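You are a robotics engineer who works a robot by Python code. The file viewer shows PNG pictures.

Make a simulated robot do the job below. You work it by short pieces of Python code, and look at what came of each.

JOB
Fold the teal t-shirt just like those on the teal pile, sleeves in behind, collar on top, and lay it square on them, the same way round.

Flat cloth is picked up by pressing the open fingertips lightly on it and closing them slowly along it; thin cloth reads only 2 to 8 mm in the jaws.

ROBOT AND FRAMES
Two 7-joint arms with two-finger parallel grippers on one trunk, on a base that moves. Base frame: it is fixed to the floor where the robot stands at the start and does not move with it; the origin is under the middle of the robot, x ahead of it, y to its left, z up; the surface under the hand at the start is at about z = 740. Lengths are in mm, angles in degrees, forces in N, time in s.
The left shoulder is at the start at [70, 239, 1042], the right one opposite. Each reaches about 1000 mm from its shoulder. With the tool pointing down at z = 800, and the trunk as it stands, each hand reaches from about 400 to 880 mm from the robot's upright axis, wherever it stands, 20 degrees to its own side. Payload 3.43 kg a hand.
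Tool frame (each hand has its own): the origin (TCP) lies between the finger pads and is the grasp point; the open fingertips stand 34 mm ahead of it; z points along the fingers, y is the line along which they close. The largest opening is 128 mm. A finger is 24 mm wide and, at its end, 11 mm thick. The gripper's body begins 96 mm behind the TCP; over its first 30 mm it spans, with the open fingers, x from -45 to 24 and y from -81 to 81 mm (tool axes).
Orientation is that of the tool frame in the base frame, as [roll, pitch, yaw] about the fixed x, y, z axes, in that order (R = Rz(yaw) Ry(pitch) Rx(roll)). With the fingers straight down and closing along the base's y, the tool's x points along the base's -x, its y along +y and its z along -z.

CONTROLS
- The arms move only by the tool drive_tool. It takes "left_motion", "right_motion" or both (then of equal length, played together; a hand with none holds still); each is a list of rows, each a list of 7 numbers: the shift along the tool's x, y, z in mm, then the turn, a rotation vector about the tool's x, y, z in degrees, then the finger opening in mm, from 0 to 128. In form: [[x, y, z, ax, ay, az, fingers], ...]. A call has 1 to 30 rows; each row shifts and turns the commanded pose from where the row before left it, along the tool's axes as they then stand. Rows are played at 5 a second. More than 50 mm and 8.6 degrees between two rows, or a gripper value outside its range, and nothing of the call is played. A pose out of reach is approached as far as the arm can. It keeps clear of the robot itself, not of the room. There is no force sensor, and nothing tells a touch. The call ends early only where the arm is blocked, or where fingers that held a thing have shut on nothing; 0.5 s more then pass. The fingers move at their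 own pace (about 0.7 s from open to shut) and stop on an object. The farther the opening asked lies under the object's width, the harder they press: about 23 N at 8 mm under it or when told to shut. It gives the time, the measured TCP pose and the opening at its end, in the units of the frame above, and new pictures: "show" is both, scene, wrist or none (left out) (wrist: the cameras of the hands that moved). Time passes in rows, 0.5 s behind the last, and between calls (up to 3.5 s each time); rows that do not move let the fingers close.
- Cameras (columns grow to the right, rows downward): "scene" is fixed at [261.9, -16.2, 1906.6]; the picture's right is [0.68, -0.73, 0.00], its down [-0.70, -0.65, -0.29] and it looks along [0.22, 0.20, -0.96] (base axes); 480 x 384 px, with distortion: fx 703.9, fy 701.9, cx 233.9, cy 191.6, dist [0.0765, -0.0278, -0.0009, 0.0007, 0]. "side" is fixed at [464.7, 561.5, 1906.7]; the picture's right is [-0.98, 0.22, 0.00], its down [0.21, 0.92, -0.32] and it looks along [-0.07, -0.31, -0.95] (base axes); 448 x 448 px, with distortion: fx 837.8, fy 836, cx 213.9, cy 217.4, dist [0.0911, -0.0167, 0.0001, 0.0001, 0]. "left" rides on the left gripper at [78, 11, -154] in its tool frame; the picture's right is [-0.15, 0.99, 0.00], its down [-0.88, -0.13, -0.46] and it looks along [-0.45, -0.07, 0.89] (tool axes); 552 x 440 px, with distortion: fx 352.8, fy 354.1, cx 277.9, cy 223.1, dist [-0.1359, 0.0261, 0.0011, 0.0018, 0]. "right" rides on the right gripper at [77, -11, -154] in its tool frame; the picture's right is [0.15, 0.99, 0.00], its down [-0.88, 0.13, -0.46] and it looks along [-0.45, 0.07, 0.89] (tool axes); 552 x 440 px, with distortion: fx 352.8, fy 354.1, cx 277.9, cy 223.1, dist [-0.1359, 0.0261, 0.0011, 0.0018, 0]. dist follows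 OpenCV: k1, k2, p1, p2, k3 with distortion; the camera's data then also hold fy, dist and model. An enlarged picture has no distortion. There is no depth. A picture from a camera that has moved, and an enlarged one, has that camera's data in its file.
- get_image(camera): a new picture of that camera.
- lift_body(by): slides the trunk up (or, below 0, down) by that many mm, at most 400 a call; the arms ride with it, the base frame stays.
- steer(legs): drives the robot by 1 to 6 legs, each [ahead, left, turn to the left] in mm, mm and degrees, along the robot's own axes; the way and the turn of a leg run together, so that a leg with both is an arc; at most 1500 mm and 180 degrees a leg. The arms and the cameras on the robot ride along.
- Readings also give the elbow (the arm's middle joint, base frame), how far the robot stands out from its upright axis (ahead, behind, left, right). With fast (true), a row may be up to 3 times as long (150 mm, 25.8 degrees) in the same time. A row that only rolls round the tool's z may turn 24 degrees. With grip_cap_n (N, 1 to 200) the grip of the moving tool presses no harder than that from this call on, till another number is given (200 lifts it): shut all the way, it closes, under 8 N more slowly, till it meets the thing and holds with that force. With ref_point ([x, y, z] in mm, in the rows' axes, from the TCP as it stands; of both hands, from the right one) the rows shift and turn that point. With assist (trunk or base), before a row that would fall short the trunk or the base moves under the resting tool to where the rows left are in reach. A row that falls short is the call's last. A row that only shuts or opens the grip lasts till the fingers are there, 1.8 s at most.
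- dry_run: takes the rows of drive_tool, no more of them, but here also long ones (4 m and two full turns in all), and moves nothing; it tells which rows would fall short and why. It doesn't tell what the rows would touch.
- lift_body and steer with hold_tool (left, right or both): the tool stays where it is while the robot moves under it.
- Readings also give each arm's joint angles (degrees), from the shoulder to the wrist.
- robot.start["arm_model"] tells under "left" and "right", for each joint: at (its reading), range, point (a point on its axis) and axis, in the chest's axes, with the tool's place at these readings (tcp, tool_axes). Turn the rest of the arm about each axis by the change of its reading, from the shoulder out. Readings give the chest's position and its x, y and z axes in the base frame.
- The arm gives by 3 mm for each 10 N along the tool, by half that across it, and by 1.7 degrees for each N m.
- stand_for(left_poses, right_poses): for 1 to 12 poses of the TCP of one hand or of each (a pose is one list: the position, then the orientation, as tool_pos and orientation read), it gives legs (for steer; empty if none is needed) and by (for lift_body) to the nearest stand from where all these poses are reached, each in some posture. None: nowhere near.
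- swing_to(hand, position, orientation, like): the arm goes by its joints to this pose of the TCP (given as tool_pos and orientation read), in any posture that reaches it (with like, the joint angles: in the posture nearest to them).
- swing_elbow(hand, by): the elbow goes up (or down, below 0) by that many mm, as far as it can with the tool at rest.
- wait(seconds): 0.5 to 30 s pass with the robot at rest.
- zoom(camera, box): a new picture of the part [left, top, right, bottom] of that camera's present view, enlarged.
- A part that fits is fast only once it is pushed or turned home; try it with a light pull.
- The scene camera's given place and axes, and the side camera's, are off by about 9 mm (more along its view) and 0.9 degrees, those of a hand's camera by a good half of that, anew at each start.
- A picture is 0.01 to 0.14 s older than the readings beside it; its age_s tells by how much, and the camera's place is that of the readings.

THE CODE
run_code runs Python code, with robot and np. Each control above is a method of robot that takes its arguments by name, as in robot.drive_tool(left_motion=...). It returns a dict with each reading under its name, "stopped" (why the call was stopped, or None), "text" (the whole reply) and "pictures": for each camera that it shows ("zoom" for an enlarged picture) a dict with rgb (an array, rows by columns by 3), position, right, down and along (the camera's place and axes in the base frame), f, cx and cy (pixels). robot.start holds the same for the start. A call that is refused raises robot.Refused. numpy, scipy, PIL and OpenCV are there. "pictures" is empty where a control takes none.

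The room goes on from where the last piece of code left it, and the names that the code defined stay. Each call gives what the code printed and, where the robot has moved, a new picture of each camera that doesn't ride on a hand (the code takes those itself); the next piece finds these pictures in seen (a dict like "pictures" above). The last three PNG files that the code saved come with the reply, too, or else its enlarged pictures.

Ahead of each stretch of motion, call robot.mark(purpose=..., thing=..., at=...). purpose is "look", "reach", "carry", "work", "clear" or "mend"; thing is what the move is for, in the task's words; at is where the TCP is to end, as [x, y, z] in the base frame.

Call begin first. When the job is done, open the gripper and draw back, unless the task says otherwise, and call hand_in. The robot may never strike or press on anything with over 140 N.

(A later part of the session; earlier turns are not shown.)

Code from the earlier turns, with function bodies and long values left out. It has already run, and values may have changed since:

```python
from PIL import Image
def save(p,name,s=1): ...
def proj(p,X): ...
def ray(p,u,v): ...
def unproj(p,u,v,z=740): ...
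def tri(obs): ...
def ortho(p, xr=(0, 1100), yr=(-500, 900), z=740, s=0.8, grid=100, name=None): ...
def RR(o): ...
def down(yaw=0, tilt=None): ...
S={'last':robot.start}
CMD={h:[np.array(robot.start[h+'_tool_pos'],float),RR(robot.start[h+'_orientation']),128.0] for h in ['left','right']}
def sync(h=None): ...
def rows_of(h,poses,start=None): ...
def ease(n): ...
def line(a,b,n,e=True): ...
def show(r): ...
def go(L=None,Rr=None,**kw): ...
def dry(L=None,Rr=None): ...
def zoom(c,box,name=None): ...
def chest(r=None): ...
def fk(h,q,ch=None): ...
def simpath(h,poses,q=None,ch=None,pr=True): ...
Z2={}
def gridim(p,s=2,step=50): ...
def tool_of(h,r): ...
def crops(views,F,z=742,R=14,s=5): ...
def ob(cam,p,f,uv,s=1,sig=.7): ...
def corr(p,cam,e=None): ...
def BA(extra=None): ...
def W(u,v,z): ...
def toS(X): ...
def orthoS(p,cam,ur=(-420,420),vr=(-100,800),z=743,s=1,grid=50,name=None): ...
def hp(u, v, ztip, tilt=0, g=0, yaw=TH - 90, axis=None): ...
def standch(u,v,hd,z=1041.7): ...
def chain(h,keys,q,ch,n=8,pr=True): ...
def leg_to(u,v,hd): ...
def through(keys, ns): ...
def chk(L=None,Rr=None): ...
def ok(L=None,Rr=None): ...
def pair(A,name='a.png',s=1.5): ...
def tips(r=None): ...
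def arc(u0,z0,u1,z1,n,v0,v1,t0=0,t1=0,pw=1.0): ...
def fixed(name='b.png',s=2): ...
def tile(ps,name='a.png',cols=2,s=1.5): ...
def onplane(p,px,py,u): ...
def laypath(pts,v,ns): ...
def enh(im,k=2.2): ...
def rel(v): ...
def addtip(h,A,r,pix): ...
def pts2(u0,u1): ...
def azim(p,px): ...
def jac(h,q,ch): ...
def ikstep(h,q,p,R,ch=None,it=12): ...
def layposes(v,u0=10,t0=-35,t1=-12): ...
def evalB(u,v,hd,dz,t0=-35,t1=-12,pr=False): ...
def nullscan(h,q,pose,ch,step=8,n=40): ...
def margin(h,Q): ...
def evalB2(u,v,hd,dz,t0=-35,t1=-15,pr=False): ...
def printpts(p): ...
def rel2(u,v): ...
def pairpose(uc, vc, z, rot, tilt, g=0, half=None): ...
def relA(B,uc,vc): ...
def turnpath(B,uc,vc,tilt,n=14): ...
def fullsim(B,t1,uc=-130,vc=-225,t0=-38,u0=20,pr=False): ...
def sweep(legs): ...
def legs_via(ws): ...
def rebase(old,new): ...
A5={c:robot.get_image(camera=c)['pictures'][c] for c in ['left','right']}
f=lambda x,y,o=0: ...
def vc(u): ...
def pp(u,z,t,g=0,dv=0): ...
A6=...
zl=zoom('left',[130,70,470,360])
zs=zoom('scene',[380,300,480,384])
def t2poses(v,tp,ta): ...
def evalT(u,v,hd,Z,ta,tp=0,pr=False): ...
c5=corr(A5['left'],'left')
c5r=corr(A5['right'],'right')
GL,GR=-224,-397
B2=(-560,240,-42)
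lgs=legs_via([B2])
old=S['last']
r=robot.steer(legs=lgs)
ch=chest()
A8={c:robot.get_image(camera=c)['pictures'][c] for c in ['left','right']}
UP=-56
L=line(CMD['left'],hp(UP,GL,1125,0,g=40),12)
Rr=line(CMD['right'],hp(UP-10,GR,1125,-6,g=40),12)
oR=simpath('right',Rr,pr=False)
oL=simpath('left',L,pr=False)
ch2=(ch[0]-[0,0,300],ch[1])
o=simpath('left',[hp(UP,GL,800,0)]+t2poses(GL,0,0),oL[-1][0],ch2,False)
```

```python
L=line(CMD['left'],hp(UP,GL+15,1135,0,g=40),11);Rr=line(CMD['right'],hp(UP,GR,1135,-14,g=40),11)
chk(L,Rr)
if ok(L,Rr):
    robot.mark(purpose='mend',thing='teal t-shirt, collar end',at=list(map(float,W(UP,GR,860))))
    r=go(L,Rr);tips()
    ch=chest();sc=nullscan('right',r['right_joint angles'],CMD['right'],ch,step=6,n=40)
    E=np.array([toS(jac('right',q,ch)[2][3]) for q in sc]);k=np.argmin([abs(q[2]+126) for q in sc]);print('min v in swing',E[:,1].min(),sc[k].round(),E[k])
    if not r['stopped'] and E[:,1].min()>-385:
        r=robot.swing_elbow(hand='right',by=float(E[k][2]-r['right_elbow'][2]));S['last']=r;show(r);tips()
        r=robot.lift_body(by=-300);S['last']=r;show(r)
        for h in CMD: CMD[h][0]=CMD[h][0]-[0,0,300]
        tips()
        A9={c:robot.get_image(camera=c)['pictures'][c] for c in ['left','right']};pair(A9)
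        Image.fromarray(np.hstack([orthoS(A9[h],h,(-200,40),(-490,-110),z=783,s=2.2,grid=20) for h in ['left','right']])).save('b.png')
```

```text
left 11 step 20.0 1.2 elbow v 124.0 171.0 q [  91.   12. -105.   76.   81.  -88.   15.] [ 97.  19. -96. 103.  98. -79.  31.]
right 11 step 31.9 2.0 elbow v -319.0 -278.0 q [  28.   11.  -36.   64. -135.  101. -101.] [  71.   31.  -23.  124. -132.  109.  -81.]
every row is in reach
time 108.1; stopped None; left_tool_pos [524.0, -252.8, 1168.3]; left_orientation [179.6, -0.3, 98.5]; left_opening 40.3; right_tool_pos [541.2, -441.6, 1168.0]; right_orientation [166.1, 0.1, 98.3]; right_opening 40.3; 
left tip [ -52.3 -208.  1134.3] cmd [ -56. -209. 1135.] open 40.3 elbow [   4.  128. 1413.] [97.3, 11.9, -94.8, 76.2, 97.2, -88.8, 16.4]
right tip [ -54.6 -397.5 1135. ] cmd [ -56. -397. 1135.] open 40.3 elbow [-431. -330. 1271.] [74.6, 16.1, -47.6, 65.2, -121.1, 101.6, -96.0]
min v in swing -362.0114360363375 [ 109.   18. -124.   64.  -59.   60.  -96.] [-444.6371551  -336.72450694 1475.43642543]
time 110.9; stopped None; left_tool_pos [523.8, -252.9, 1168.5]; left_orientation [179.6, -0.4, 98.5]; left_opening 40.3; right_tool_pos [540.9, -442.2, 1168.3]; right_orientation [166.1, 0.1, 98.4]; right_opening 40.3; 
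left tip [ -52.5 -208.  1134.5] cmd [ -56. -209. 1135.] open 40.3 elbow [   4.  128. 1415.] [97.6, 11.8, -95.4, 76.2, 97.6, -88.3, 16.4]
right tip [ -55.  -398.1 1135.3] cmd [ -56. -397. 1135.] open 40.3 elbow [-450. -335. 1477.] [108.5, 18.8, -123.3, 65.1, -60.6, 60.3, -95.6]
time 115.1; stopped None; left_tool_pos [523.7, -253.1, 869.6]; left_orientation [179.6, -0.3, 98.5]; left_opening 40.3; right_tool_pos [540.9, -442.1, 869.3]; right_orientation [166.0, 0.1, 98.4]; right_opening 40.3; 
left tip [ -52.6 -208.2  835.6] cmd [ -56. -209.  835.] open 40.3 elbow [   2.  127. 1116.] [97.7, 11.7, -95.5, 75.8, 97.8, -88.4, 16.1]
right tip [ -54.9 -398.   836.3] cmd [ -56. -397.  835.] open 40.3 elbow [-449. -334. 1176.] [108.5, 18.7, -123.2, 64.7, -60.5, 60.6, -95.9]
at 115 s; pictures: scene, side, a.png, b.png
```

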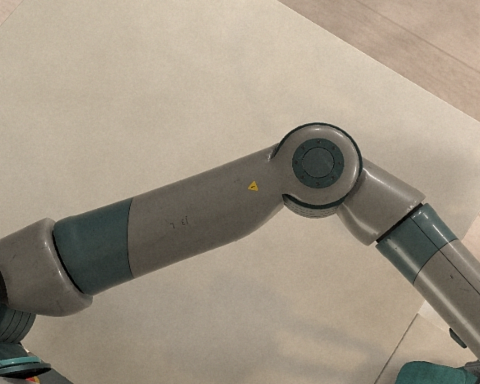

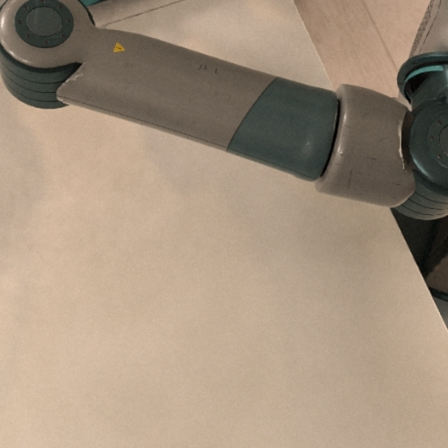

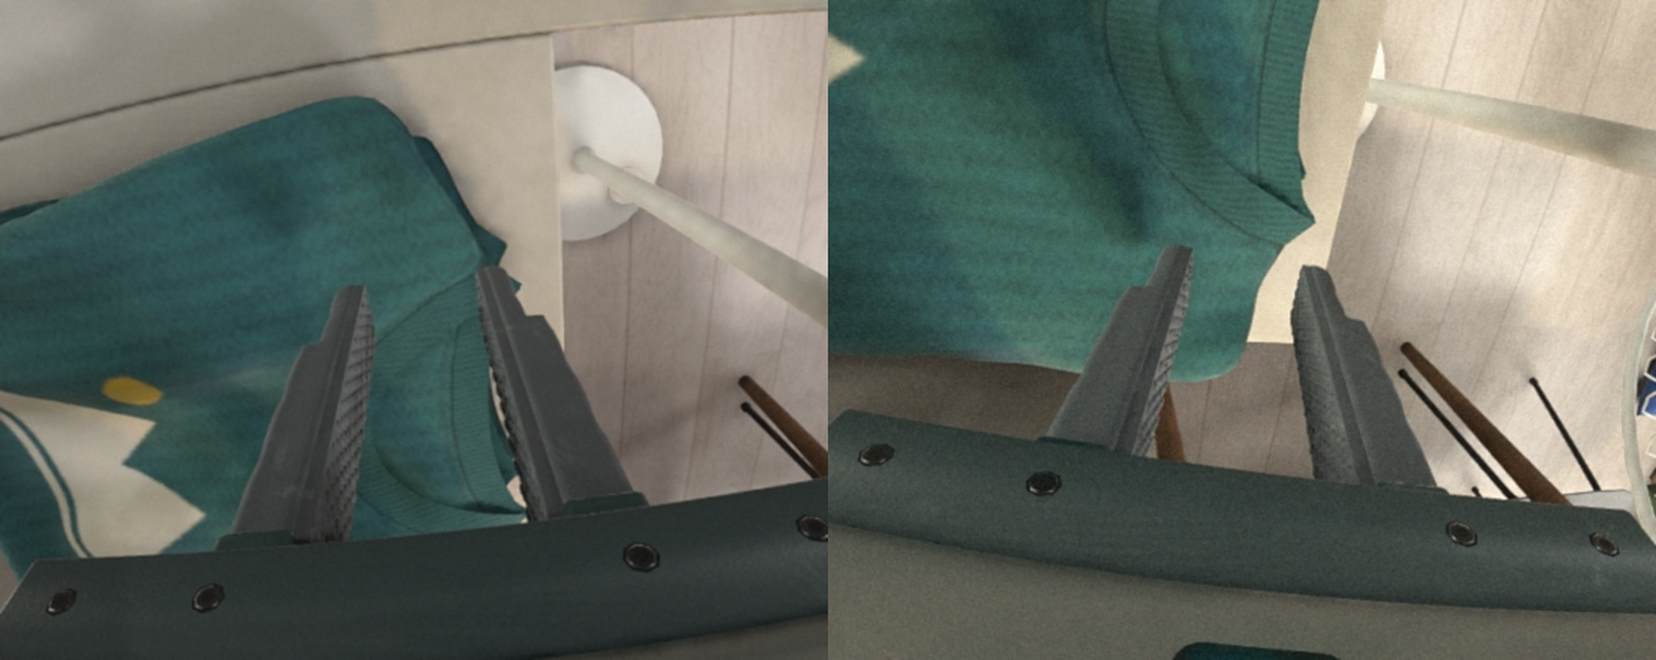

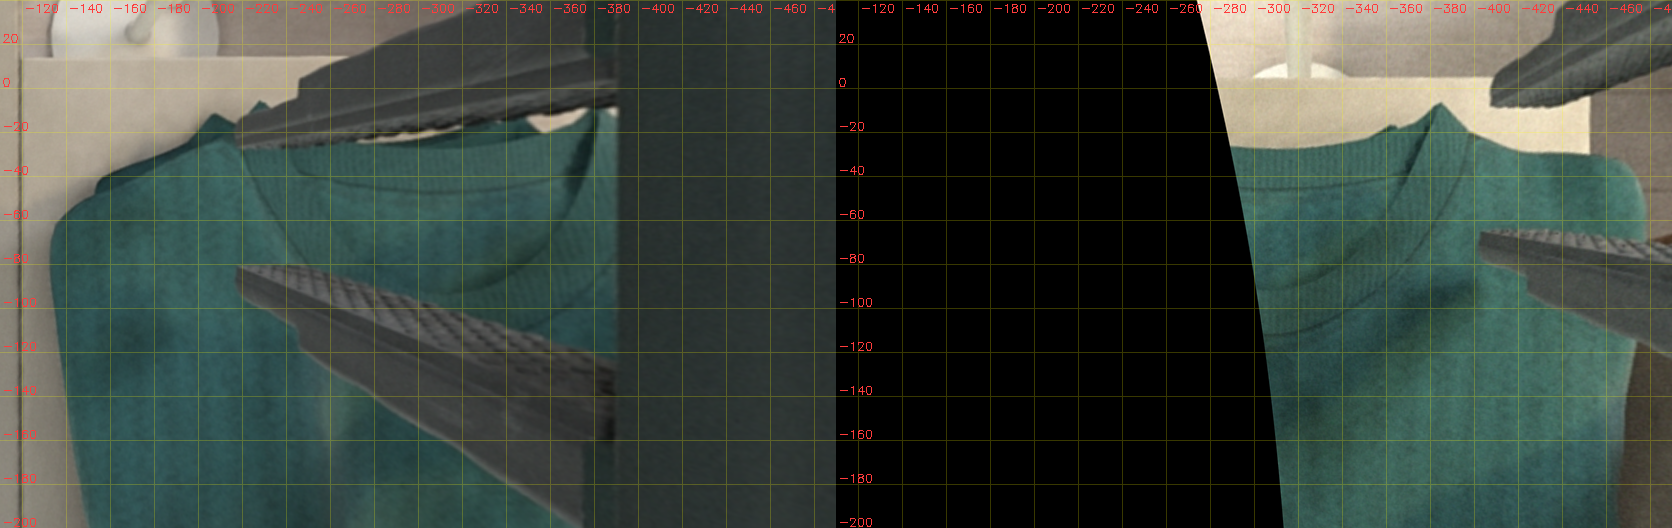

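```python
sync()
for h in CMD: CMD[h][0]=CMD[h][0]-[0,0,1.0]
L=through([tuple(CMD['left']),hp(UP,GL,800,0,g=40),hp(UP,GL,780,0,g=40),hp(UP,GL,771,0,g=40)],[3,2,2])
Rr=through([tuple(CMD['right']),hp(UP,GR,800,0,g=40),hp(UP,GR,780,0,g=40),hp(UP,GR,771,0,g=40)],[3,2,2])
chk(L,Rr)
if ok(L,Rr):
    robot.mark(purpose='mend',thing='teal t-shirt, collar end',at=list(map(float,Rr[-1][0])))
    r=go(L,Rr,show='wrist');tips();A9=r['pictures'];pair(A9)
```

```text
left 7 step 14.5 0.3 elbow v 109.0 117.0 q [ 92.  10. -98.  72.  95. -87.  14.] [ 96.  11. -96.  74.  97. -84.  15.]
right 7 step 12.5 6.9 elbow v -316.0 -290.0 q [  99.    7. -125.   42.  -58.   69. -104.] [ 106.   13. -124.   54.  -57.   77. -100.]
every row is in reach
time 117.1; stopped None; left_tool_pos [522.7, -268.3, 816.9]; left_orientation [-179.3, 0.3, 98.5]; left_opening 39.7; right_tool_pos [548.0, -439.5, 818.9]; right_orientation [-179.7, 0.2, 98.0]; right_opening 40.0; 
left tip [ -56.4 -223.5  782.9] cmd [ -56. -224.  771.] open 39.7 elbow [  -5.  111. 1081.] [92.9, 9.4, -96.9, 71.4, 95.4, -84.4, 14.0]
right tip [ -55.9 -396.5  784.9] cmd [ -56. -397.  771.] open 40.0 elbow [-369. -287. 1117.] [99.7, 6.7, -124.3, 41.5, -58.3, 76.8, -103.9]
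at 117 s; pictures: scene, side, a.png
```

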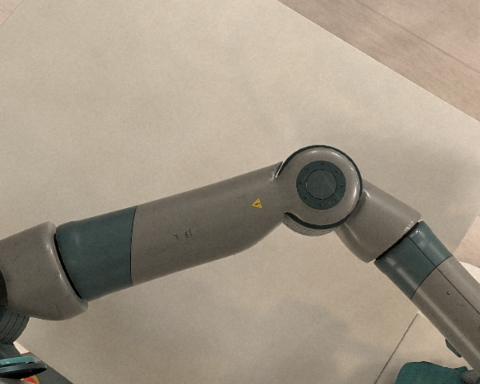

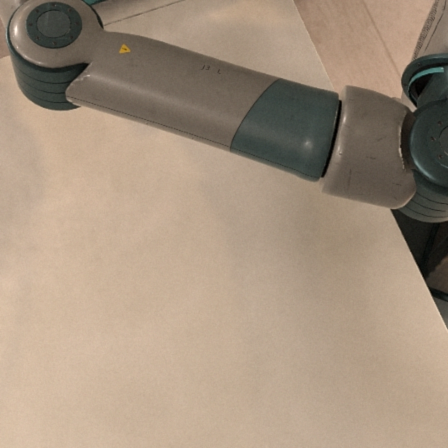

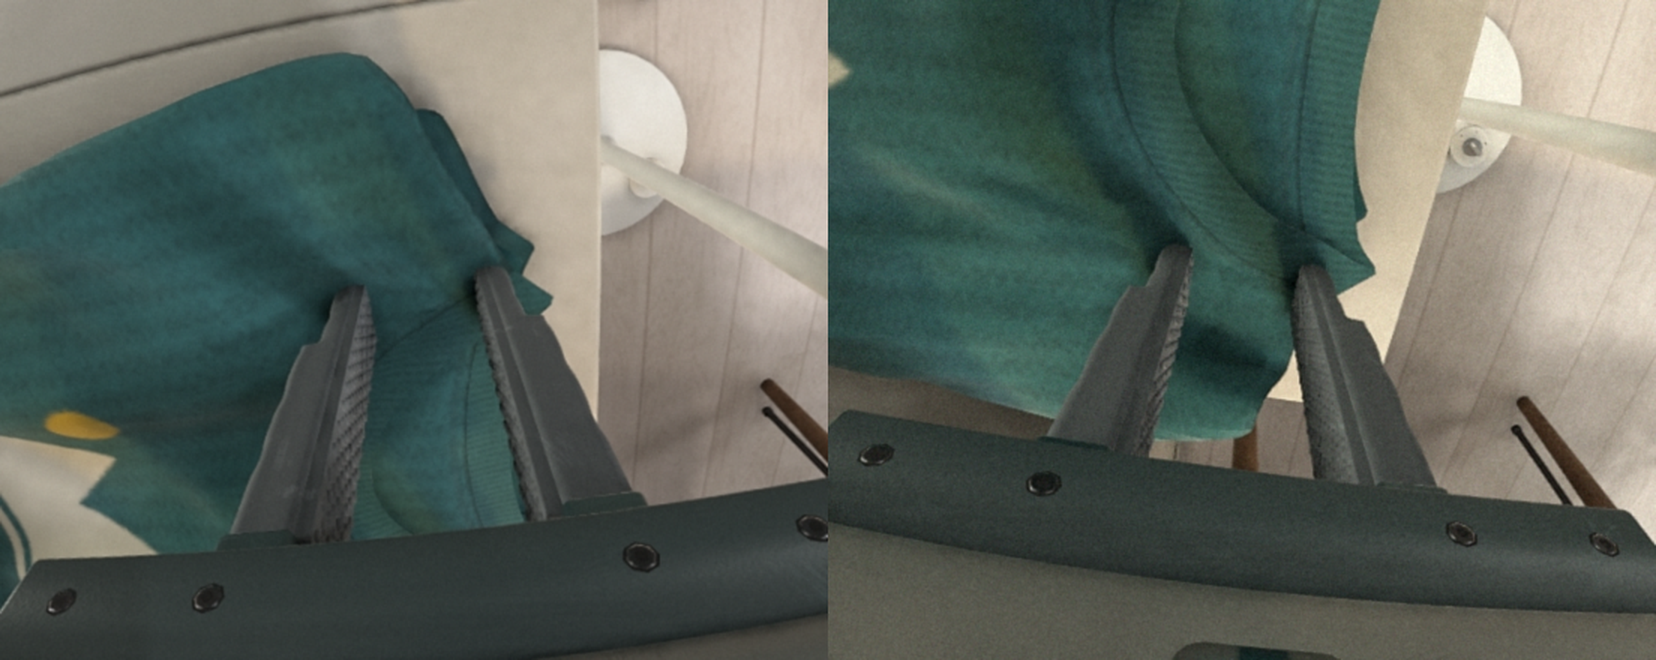

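```python
gs=[40,34,28,22,16,10,0,0]
L=[hp(UP,GL,777.5,2,g=g) for g in gs];Rr=[hp(UP,GR,779.5,1.5,g=g) for g in gs]
if ok(L,Rr):
    robot.mark(purpose='mend',thing='teal t-shirt, pinch collar end',at=list(map(float,Rr[-1][0])))
    r=go(L,Rr,show='wrist');tips();A9=r['pictures'];pair(A9)
    tile([zoom('left',[190,110,370,260]),zoom('right',[190,110,370,260])],'b.png')
```

```text
every row is in reach
time 123.8; stopped None; left_tool_pos [522.4, -268.8, 817.7]; left_orientation [-177.6, 0.1, 98.1]; left_opening 8.7; right_tool_pos [549.0, -439.6, 819.7]; right_orientation [-178.3, 0.1, 98.2]; right_opening 3.7; 
left tip [ -57.8 -223.8  783.7] cmd [ -56.  -224.   777.5] open 8.7 elbow [  -4.  113. 1079.] [92.7, 9.7, -96.1, 71.0, 96.5, -84.8, 12.8]
right tip [ -55.7 -396.7  785.7] cmd [ -56.  -397.   779.5] open 3.7 elbow [-363. -281. 1114.] [99.4, 5.5, -124.3, 39.3, -58.2, 78.9, -104.8]
at 125 s; pictures: scene, side, a.png, b.png
```

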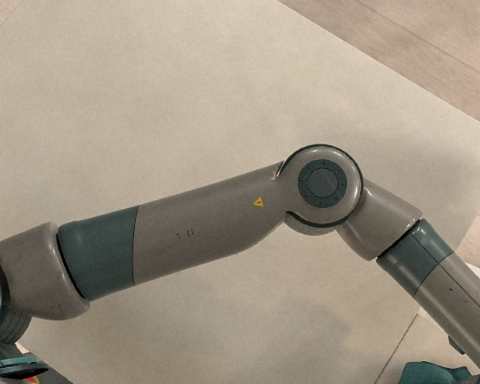

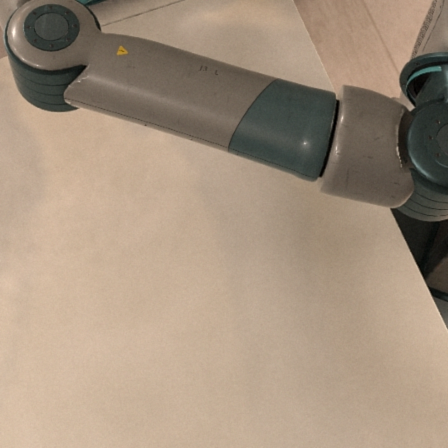

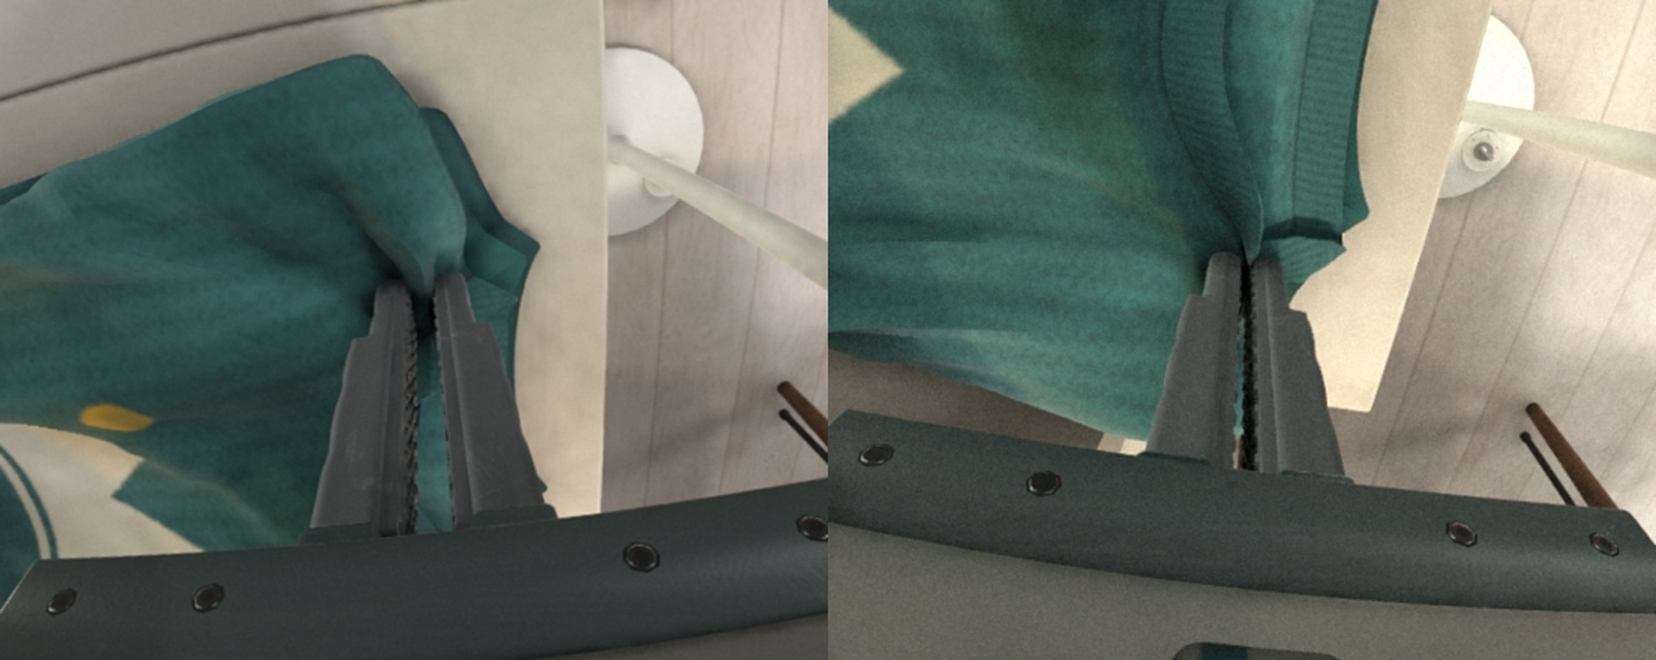

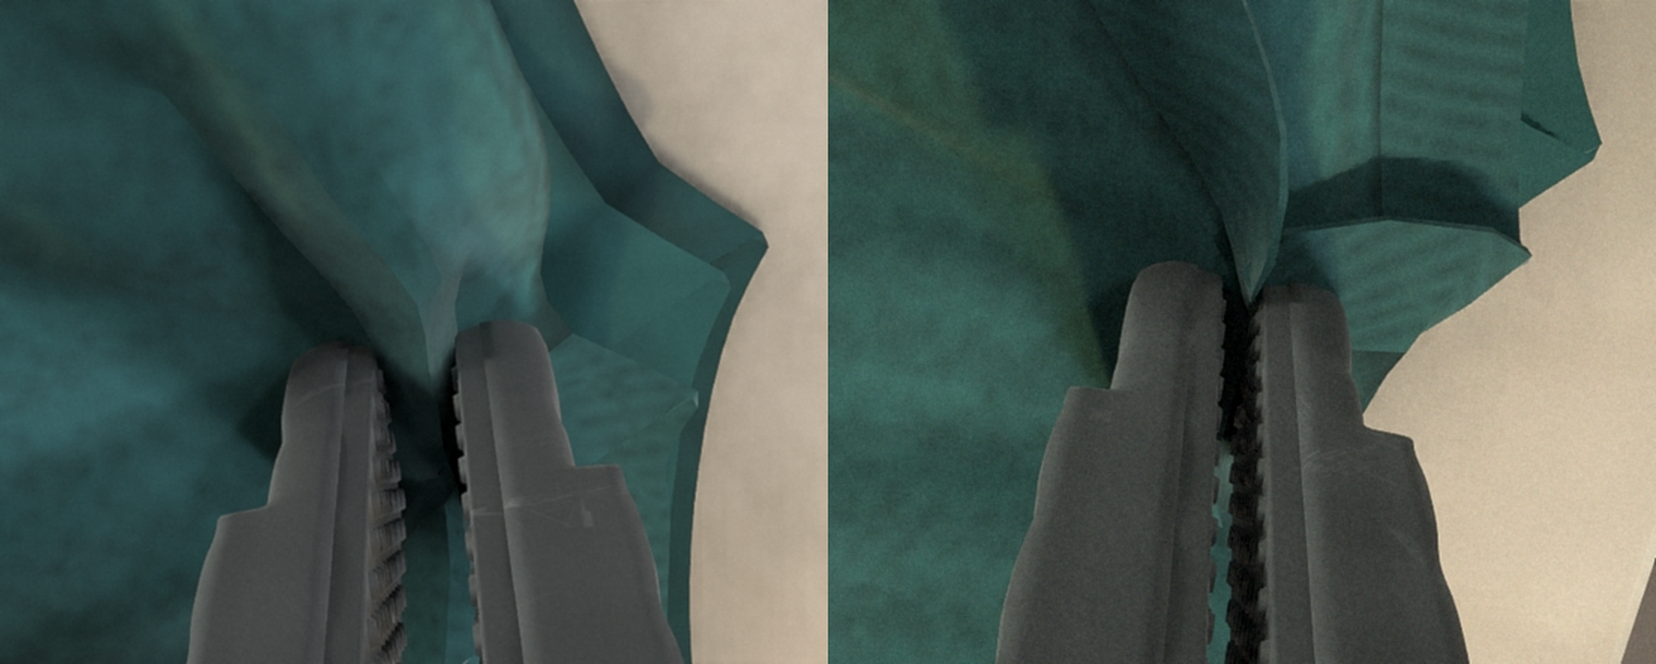

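```python
L=line(hp(UP,GL,782,2),hp(-122,GL,865,0),6);Rr=line(hp(UP,GR,784,1.5),hp(-122,GR,865,0),6)
chk(L,Rr)
robot.mark(purpose='mend',thing='teal t-shirt, hang collar-up',at=list(map(float,Rr[-1][0])))
r=go(L,Rr,show='wrist');tips();A9=r['pictures'];pair(A9)
tile([zoom('left',[190,40,450,300]),zoom('right',[190,40,450,300]),zoom('scene',[380,300,480,384])],'b.png')
```

```text
left 6 step 21.8 0.4 elbow v 99.0 110.0 q [ 93.   7. -96.  71.  97. -90.  14.] [ 99.   9. -94.  78. 100. -85.  23.]
right 6 step 21.4 0.3 elbow v -327.0 -289.0 q [ 100.    7. -125.   42.  -59.   77. -104.] [ 111.   17. -124.   62.  -58.   78.  -97.]
time 126.6; stopped None; left_tool_pos [457.6, -278.3, 898.9]; left_orientation [-179.6, -0.2, 98.4]; left_opening 6.8; right_tool_pos [482.8, -449.2, 898.1]; right_orientation [-179.7, -0.2, 98.2]; right_opening 3.1; 
left tip [-122.1 -223.7  864.9] cmd [-122. -224.  865.] open 6.8 elbow [ -20.  102. 1134.] [99.9, 7.2, -93.4, 78.6, 100.3, -89.7, 23.5]
right tip [-121.8 -396.4  864.1] cmd [-122. -397.  865.] open 3.1 elbow [-450. -325. 1202.] [112.3, 17.7, -125.6, 63.9, -57.7, 76.3, -96.8]
at 127 s; pictures: scene, side, a.png, b.png
```

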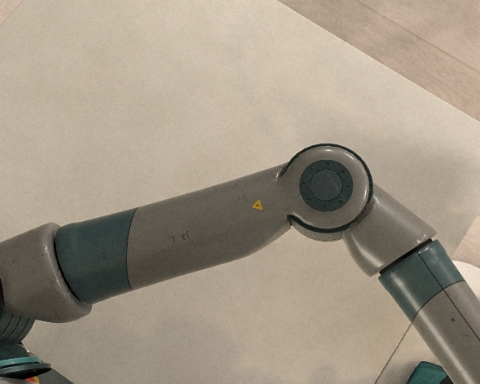

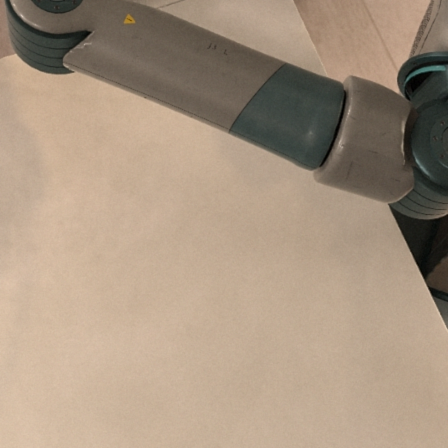

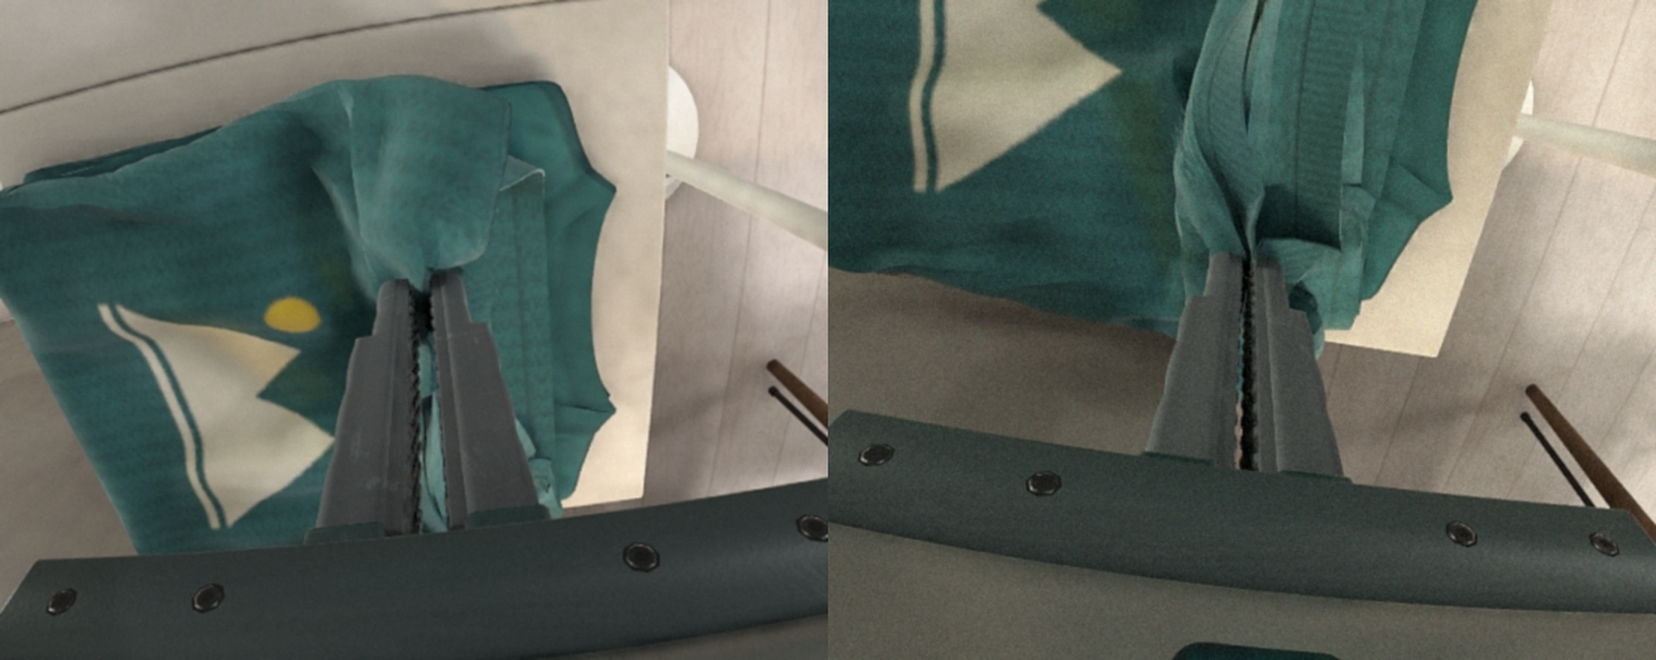

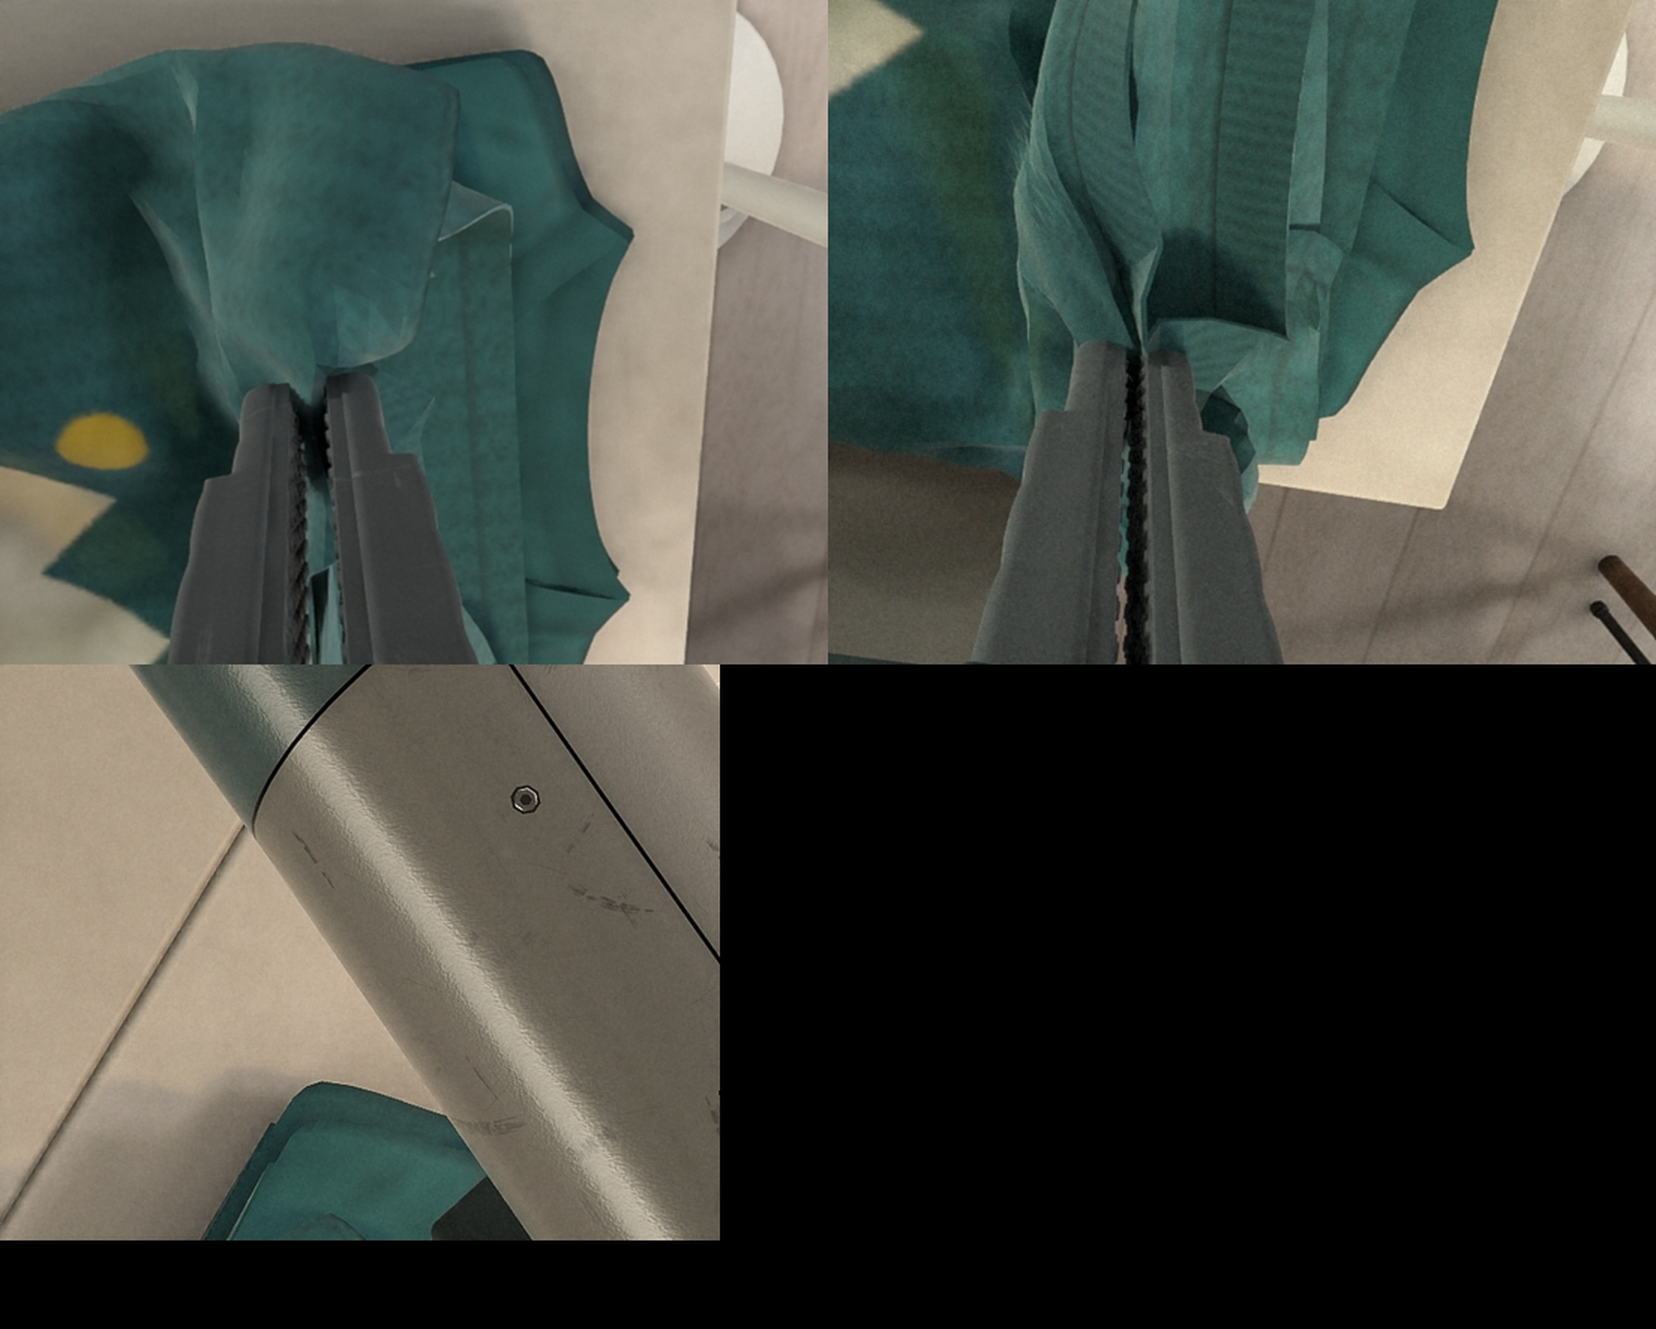

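```python
zl=zoom('left',[150,30,450,360]);zr=zoom('right',[190,0,450,260])
Image.fromarray(np.hstack([orthoS(q,h,(-260,40),(-490,-110),z=781,s=2.2,grid=20) for q,h in [(zl,'left'),(zr,'right')]])).save('b.png')
tile([zoom('left',[280,50,400,170]),zoom('right',[270,130,390,250]),zoom('left',[290,230,410,350]),zoom('scene',[390,345,460,384])],'a.png')
```

```text
at 127 s; pictures: b.png, a.png
```

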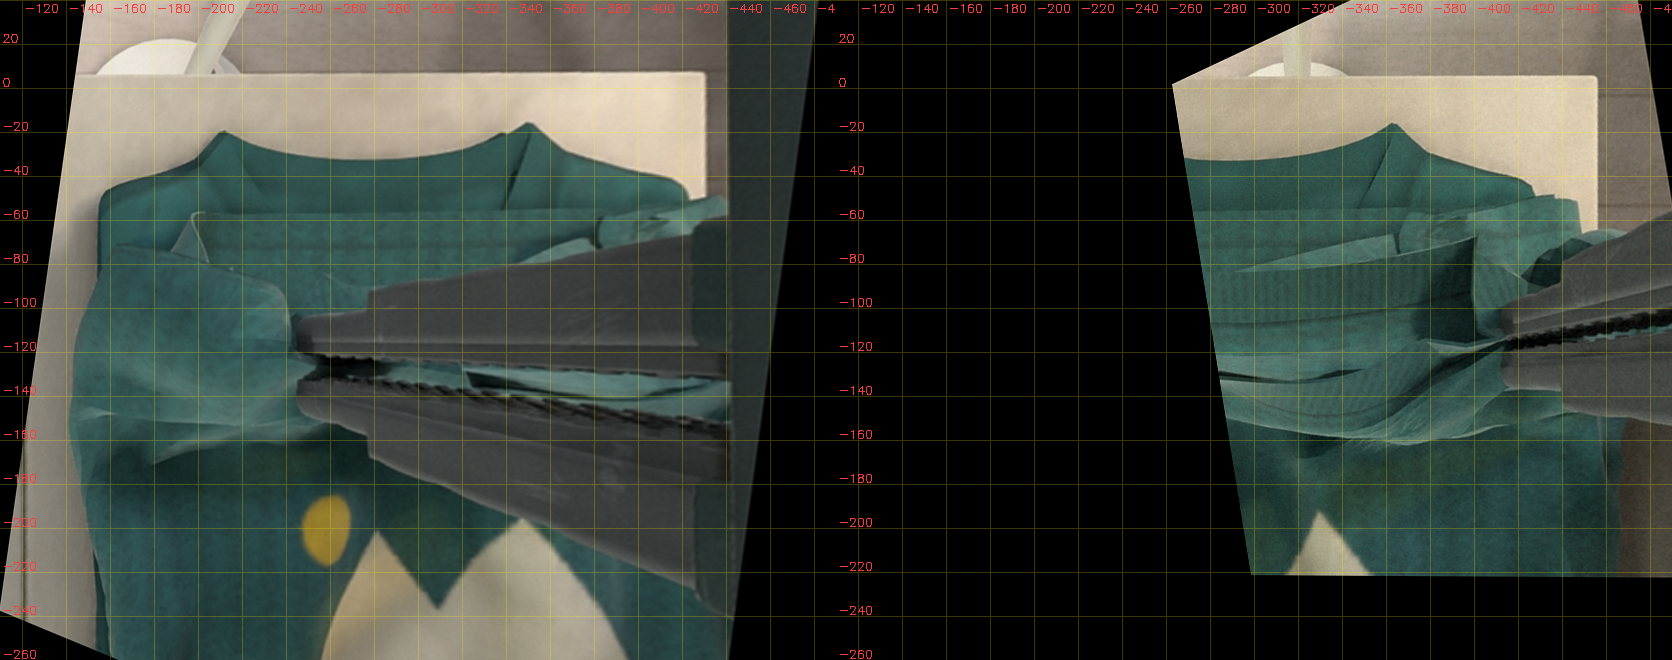

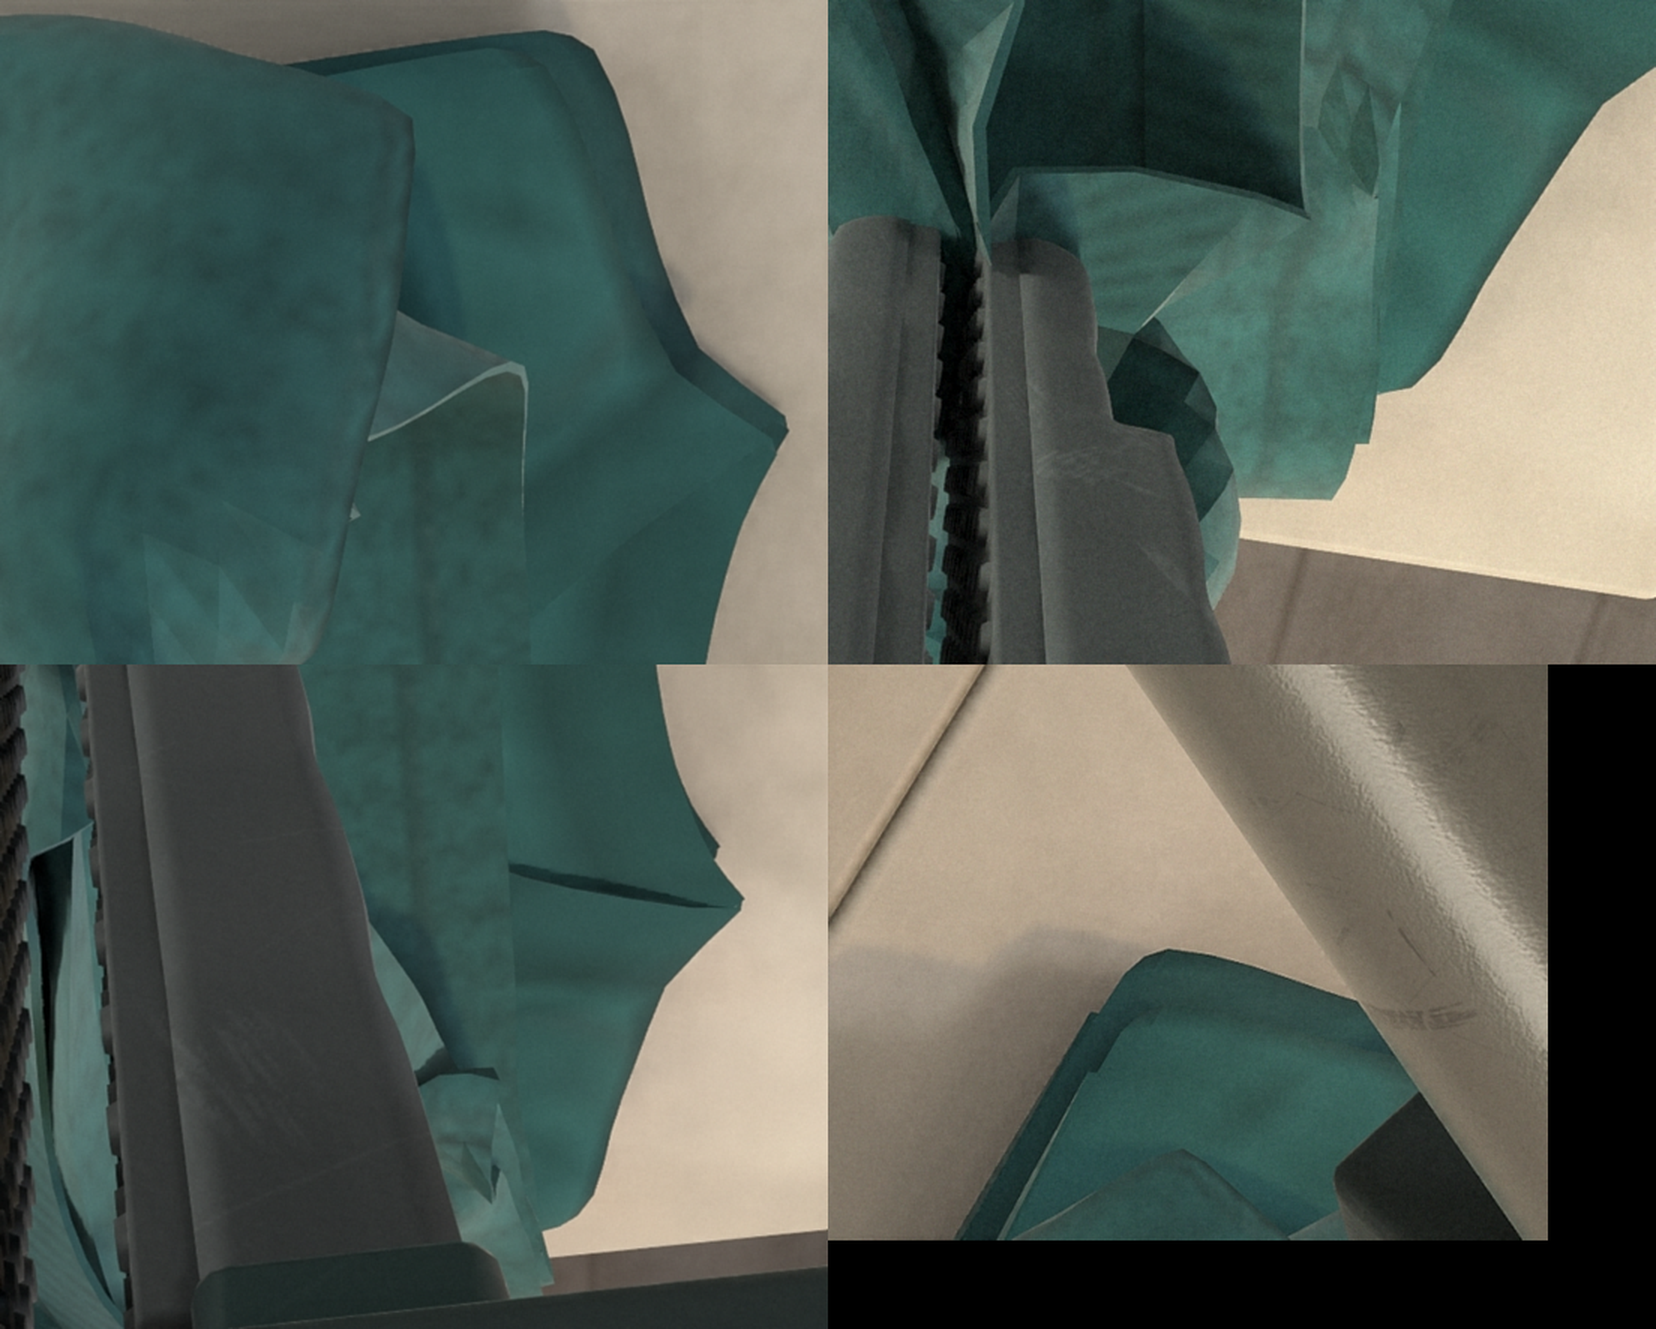

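```python
def back(v): return [hp(-112,v,850,0),hp(-96,v,828,0),hp(-82,v,806,0),hp(-73,v,792,0),hp(-71,v,788,0),hp(-71,v,788,0,g=22),hp(-68,v,792,0,g=40),hp(-68,v,812,0,g=50)]
L=back(GL);Rr=back(GR)
L2=line(L[-1],hp(-70,-178,880,0,g=50),4);R2=line(Rr[-1],hp(-130,-372,900,-8,g=50),4)
chk(L+L2,Rr+R2)
if ok(L+L2,Rr+R2):
    robot.mark(purpose='mend',thing='teal t-shirt, lay collar end back',at=list(map(float,Rr[4][0])))
    r=go(L+L2,Rr+R2,show='wrist');tips();A10=r['pictures'];pair(A10)
    Image.fromarray(np.hstack([orthoS(A10[h],h,(-400,40),(-500,-100),z=790,s=2,grid=20) for h in ['left','right']])).save('b.png')
```

```text
left 12 step 27.2 0.0 elbow v 100.0 149.0 q [ 94.   8. -97.  74.  95. -91.  16.] [101.  15. -93.  83. 101. -85.  22.]
right 12 step 33.5 2.4 elbow v -342.0 -300.0 q [ 102.    9. -126.   47.  -59.   68. -102.] [ 118.   24. -125.   77.  -57.   77.  -90.]
every row is in reach
time 130.2; stopped None; left_tool_pos [502.3, -225.1, 913.6]; left_orientation [-179.8, 0.1, 98.4]; left_opening 49.6; right_tool_pos [466.6, -426.1, 932.8]; right_orientation [172.0, 0.0, 98.2]; right_opening 49.9; 
left tip [ -70.1 -177.7  879.6] cmd [ -70. -178.  880.] open 49.6 elbow [  14.  154. 1142.] [101.3, 15.5, -93.3, 84.0, 100.7, -90.5, 20.6]
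right tip [-129.6 -371.4  899.1] cmd [-130. -372.  900.] open 49.9 elbow [-502. -340. 1234.] [118.0, 24.3, -123.9, 78.2, -60.2, 68.1, -89.6]
at 130 s; pictures: scene, side, a.png, b.png
```

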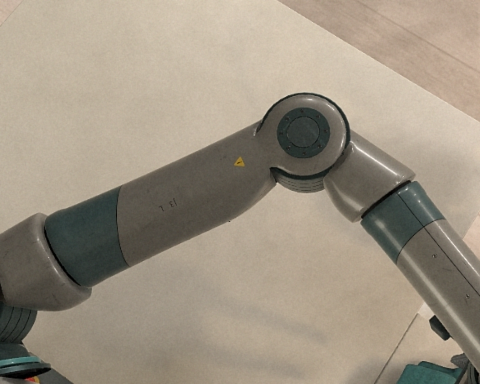

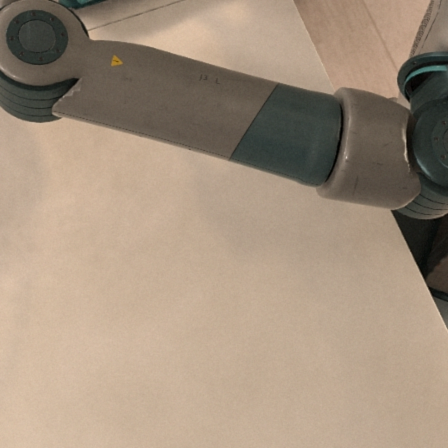

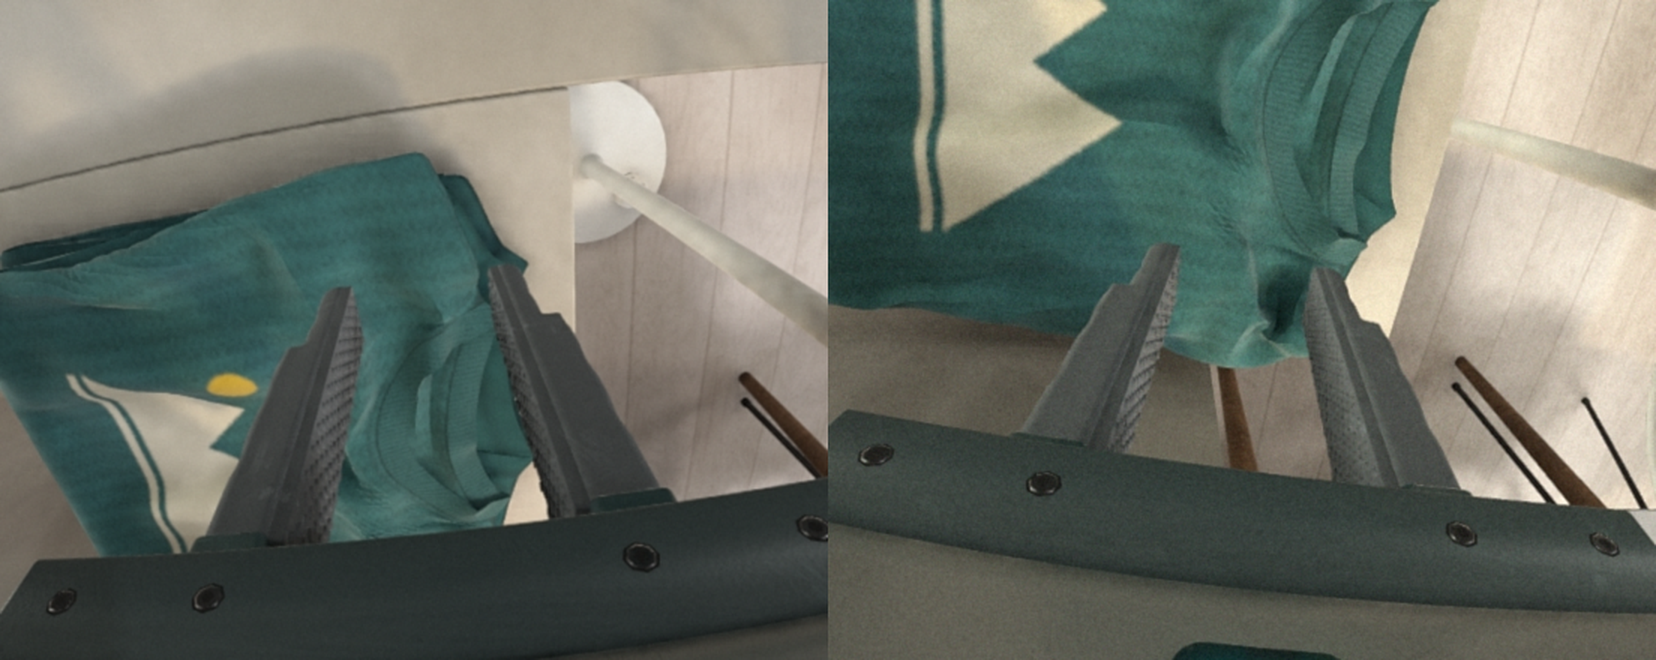

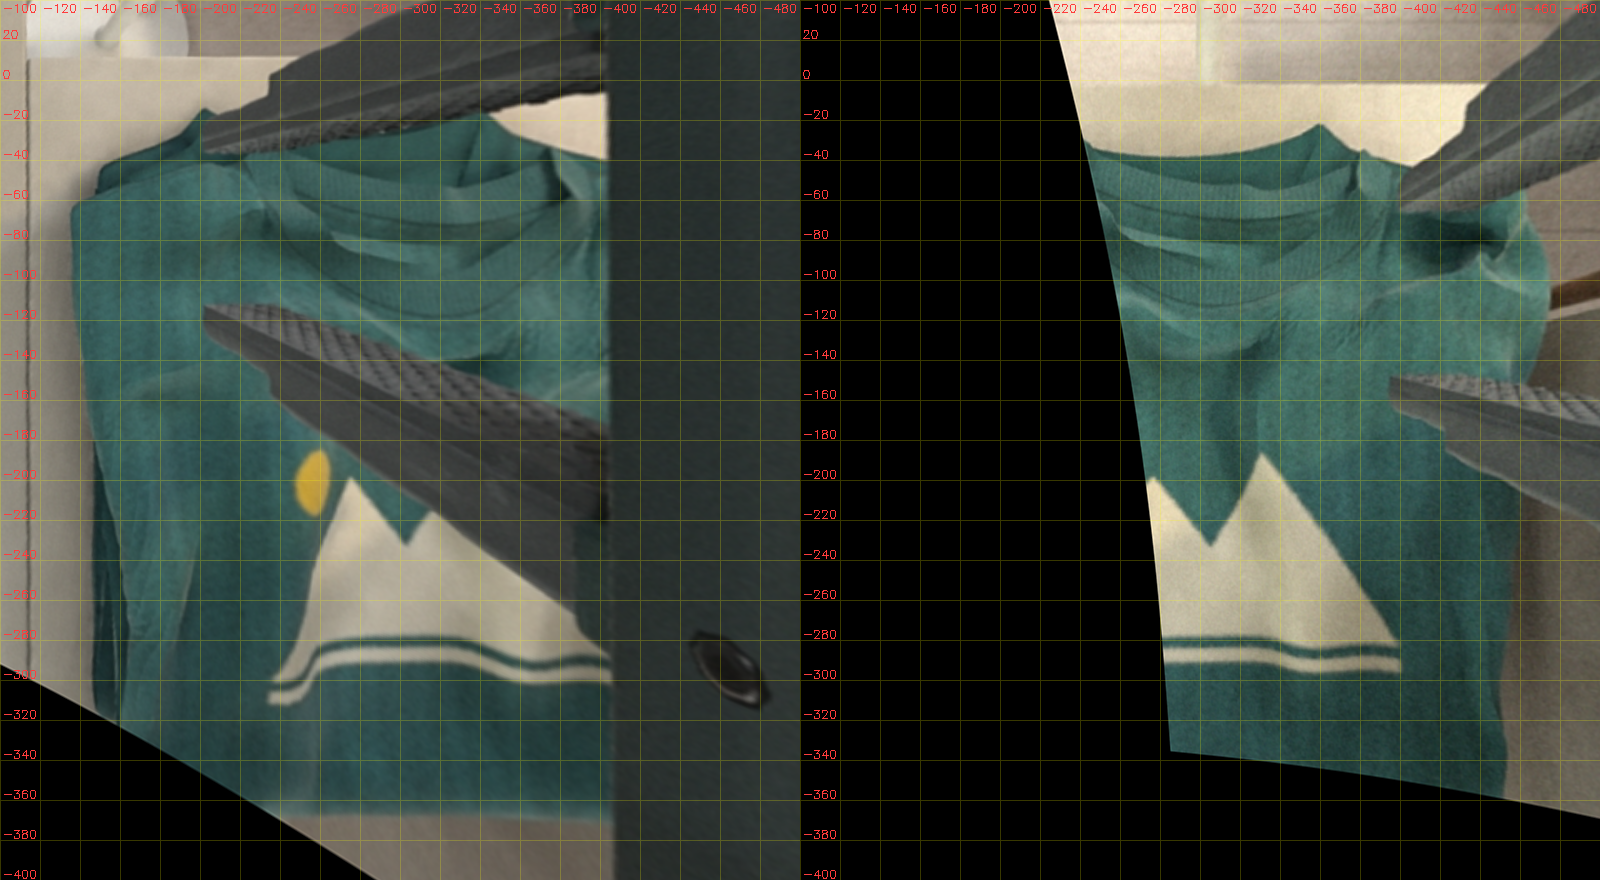

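```python
zl=zoom('left',[200,80,380,230]);zs=zoom('scene',[390,340,460,384])
tile([zl,zs],'a.png')
Image.fromarray(np.hstack([orthoS(zl,'left',(-150,0),(-260,-110),z=788,s=5,grid=10),orthoS(zs,'scene',(-150,0),(-260,-110),z=788,s=5,grid=10)])).save('b.png')
```

```text
at 130 s; pictures: a.png, b.png
```

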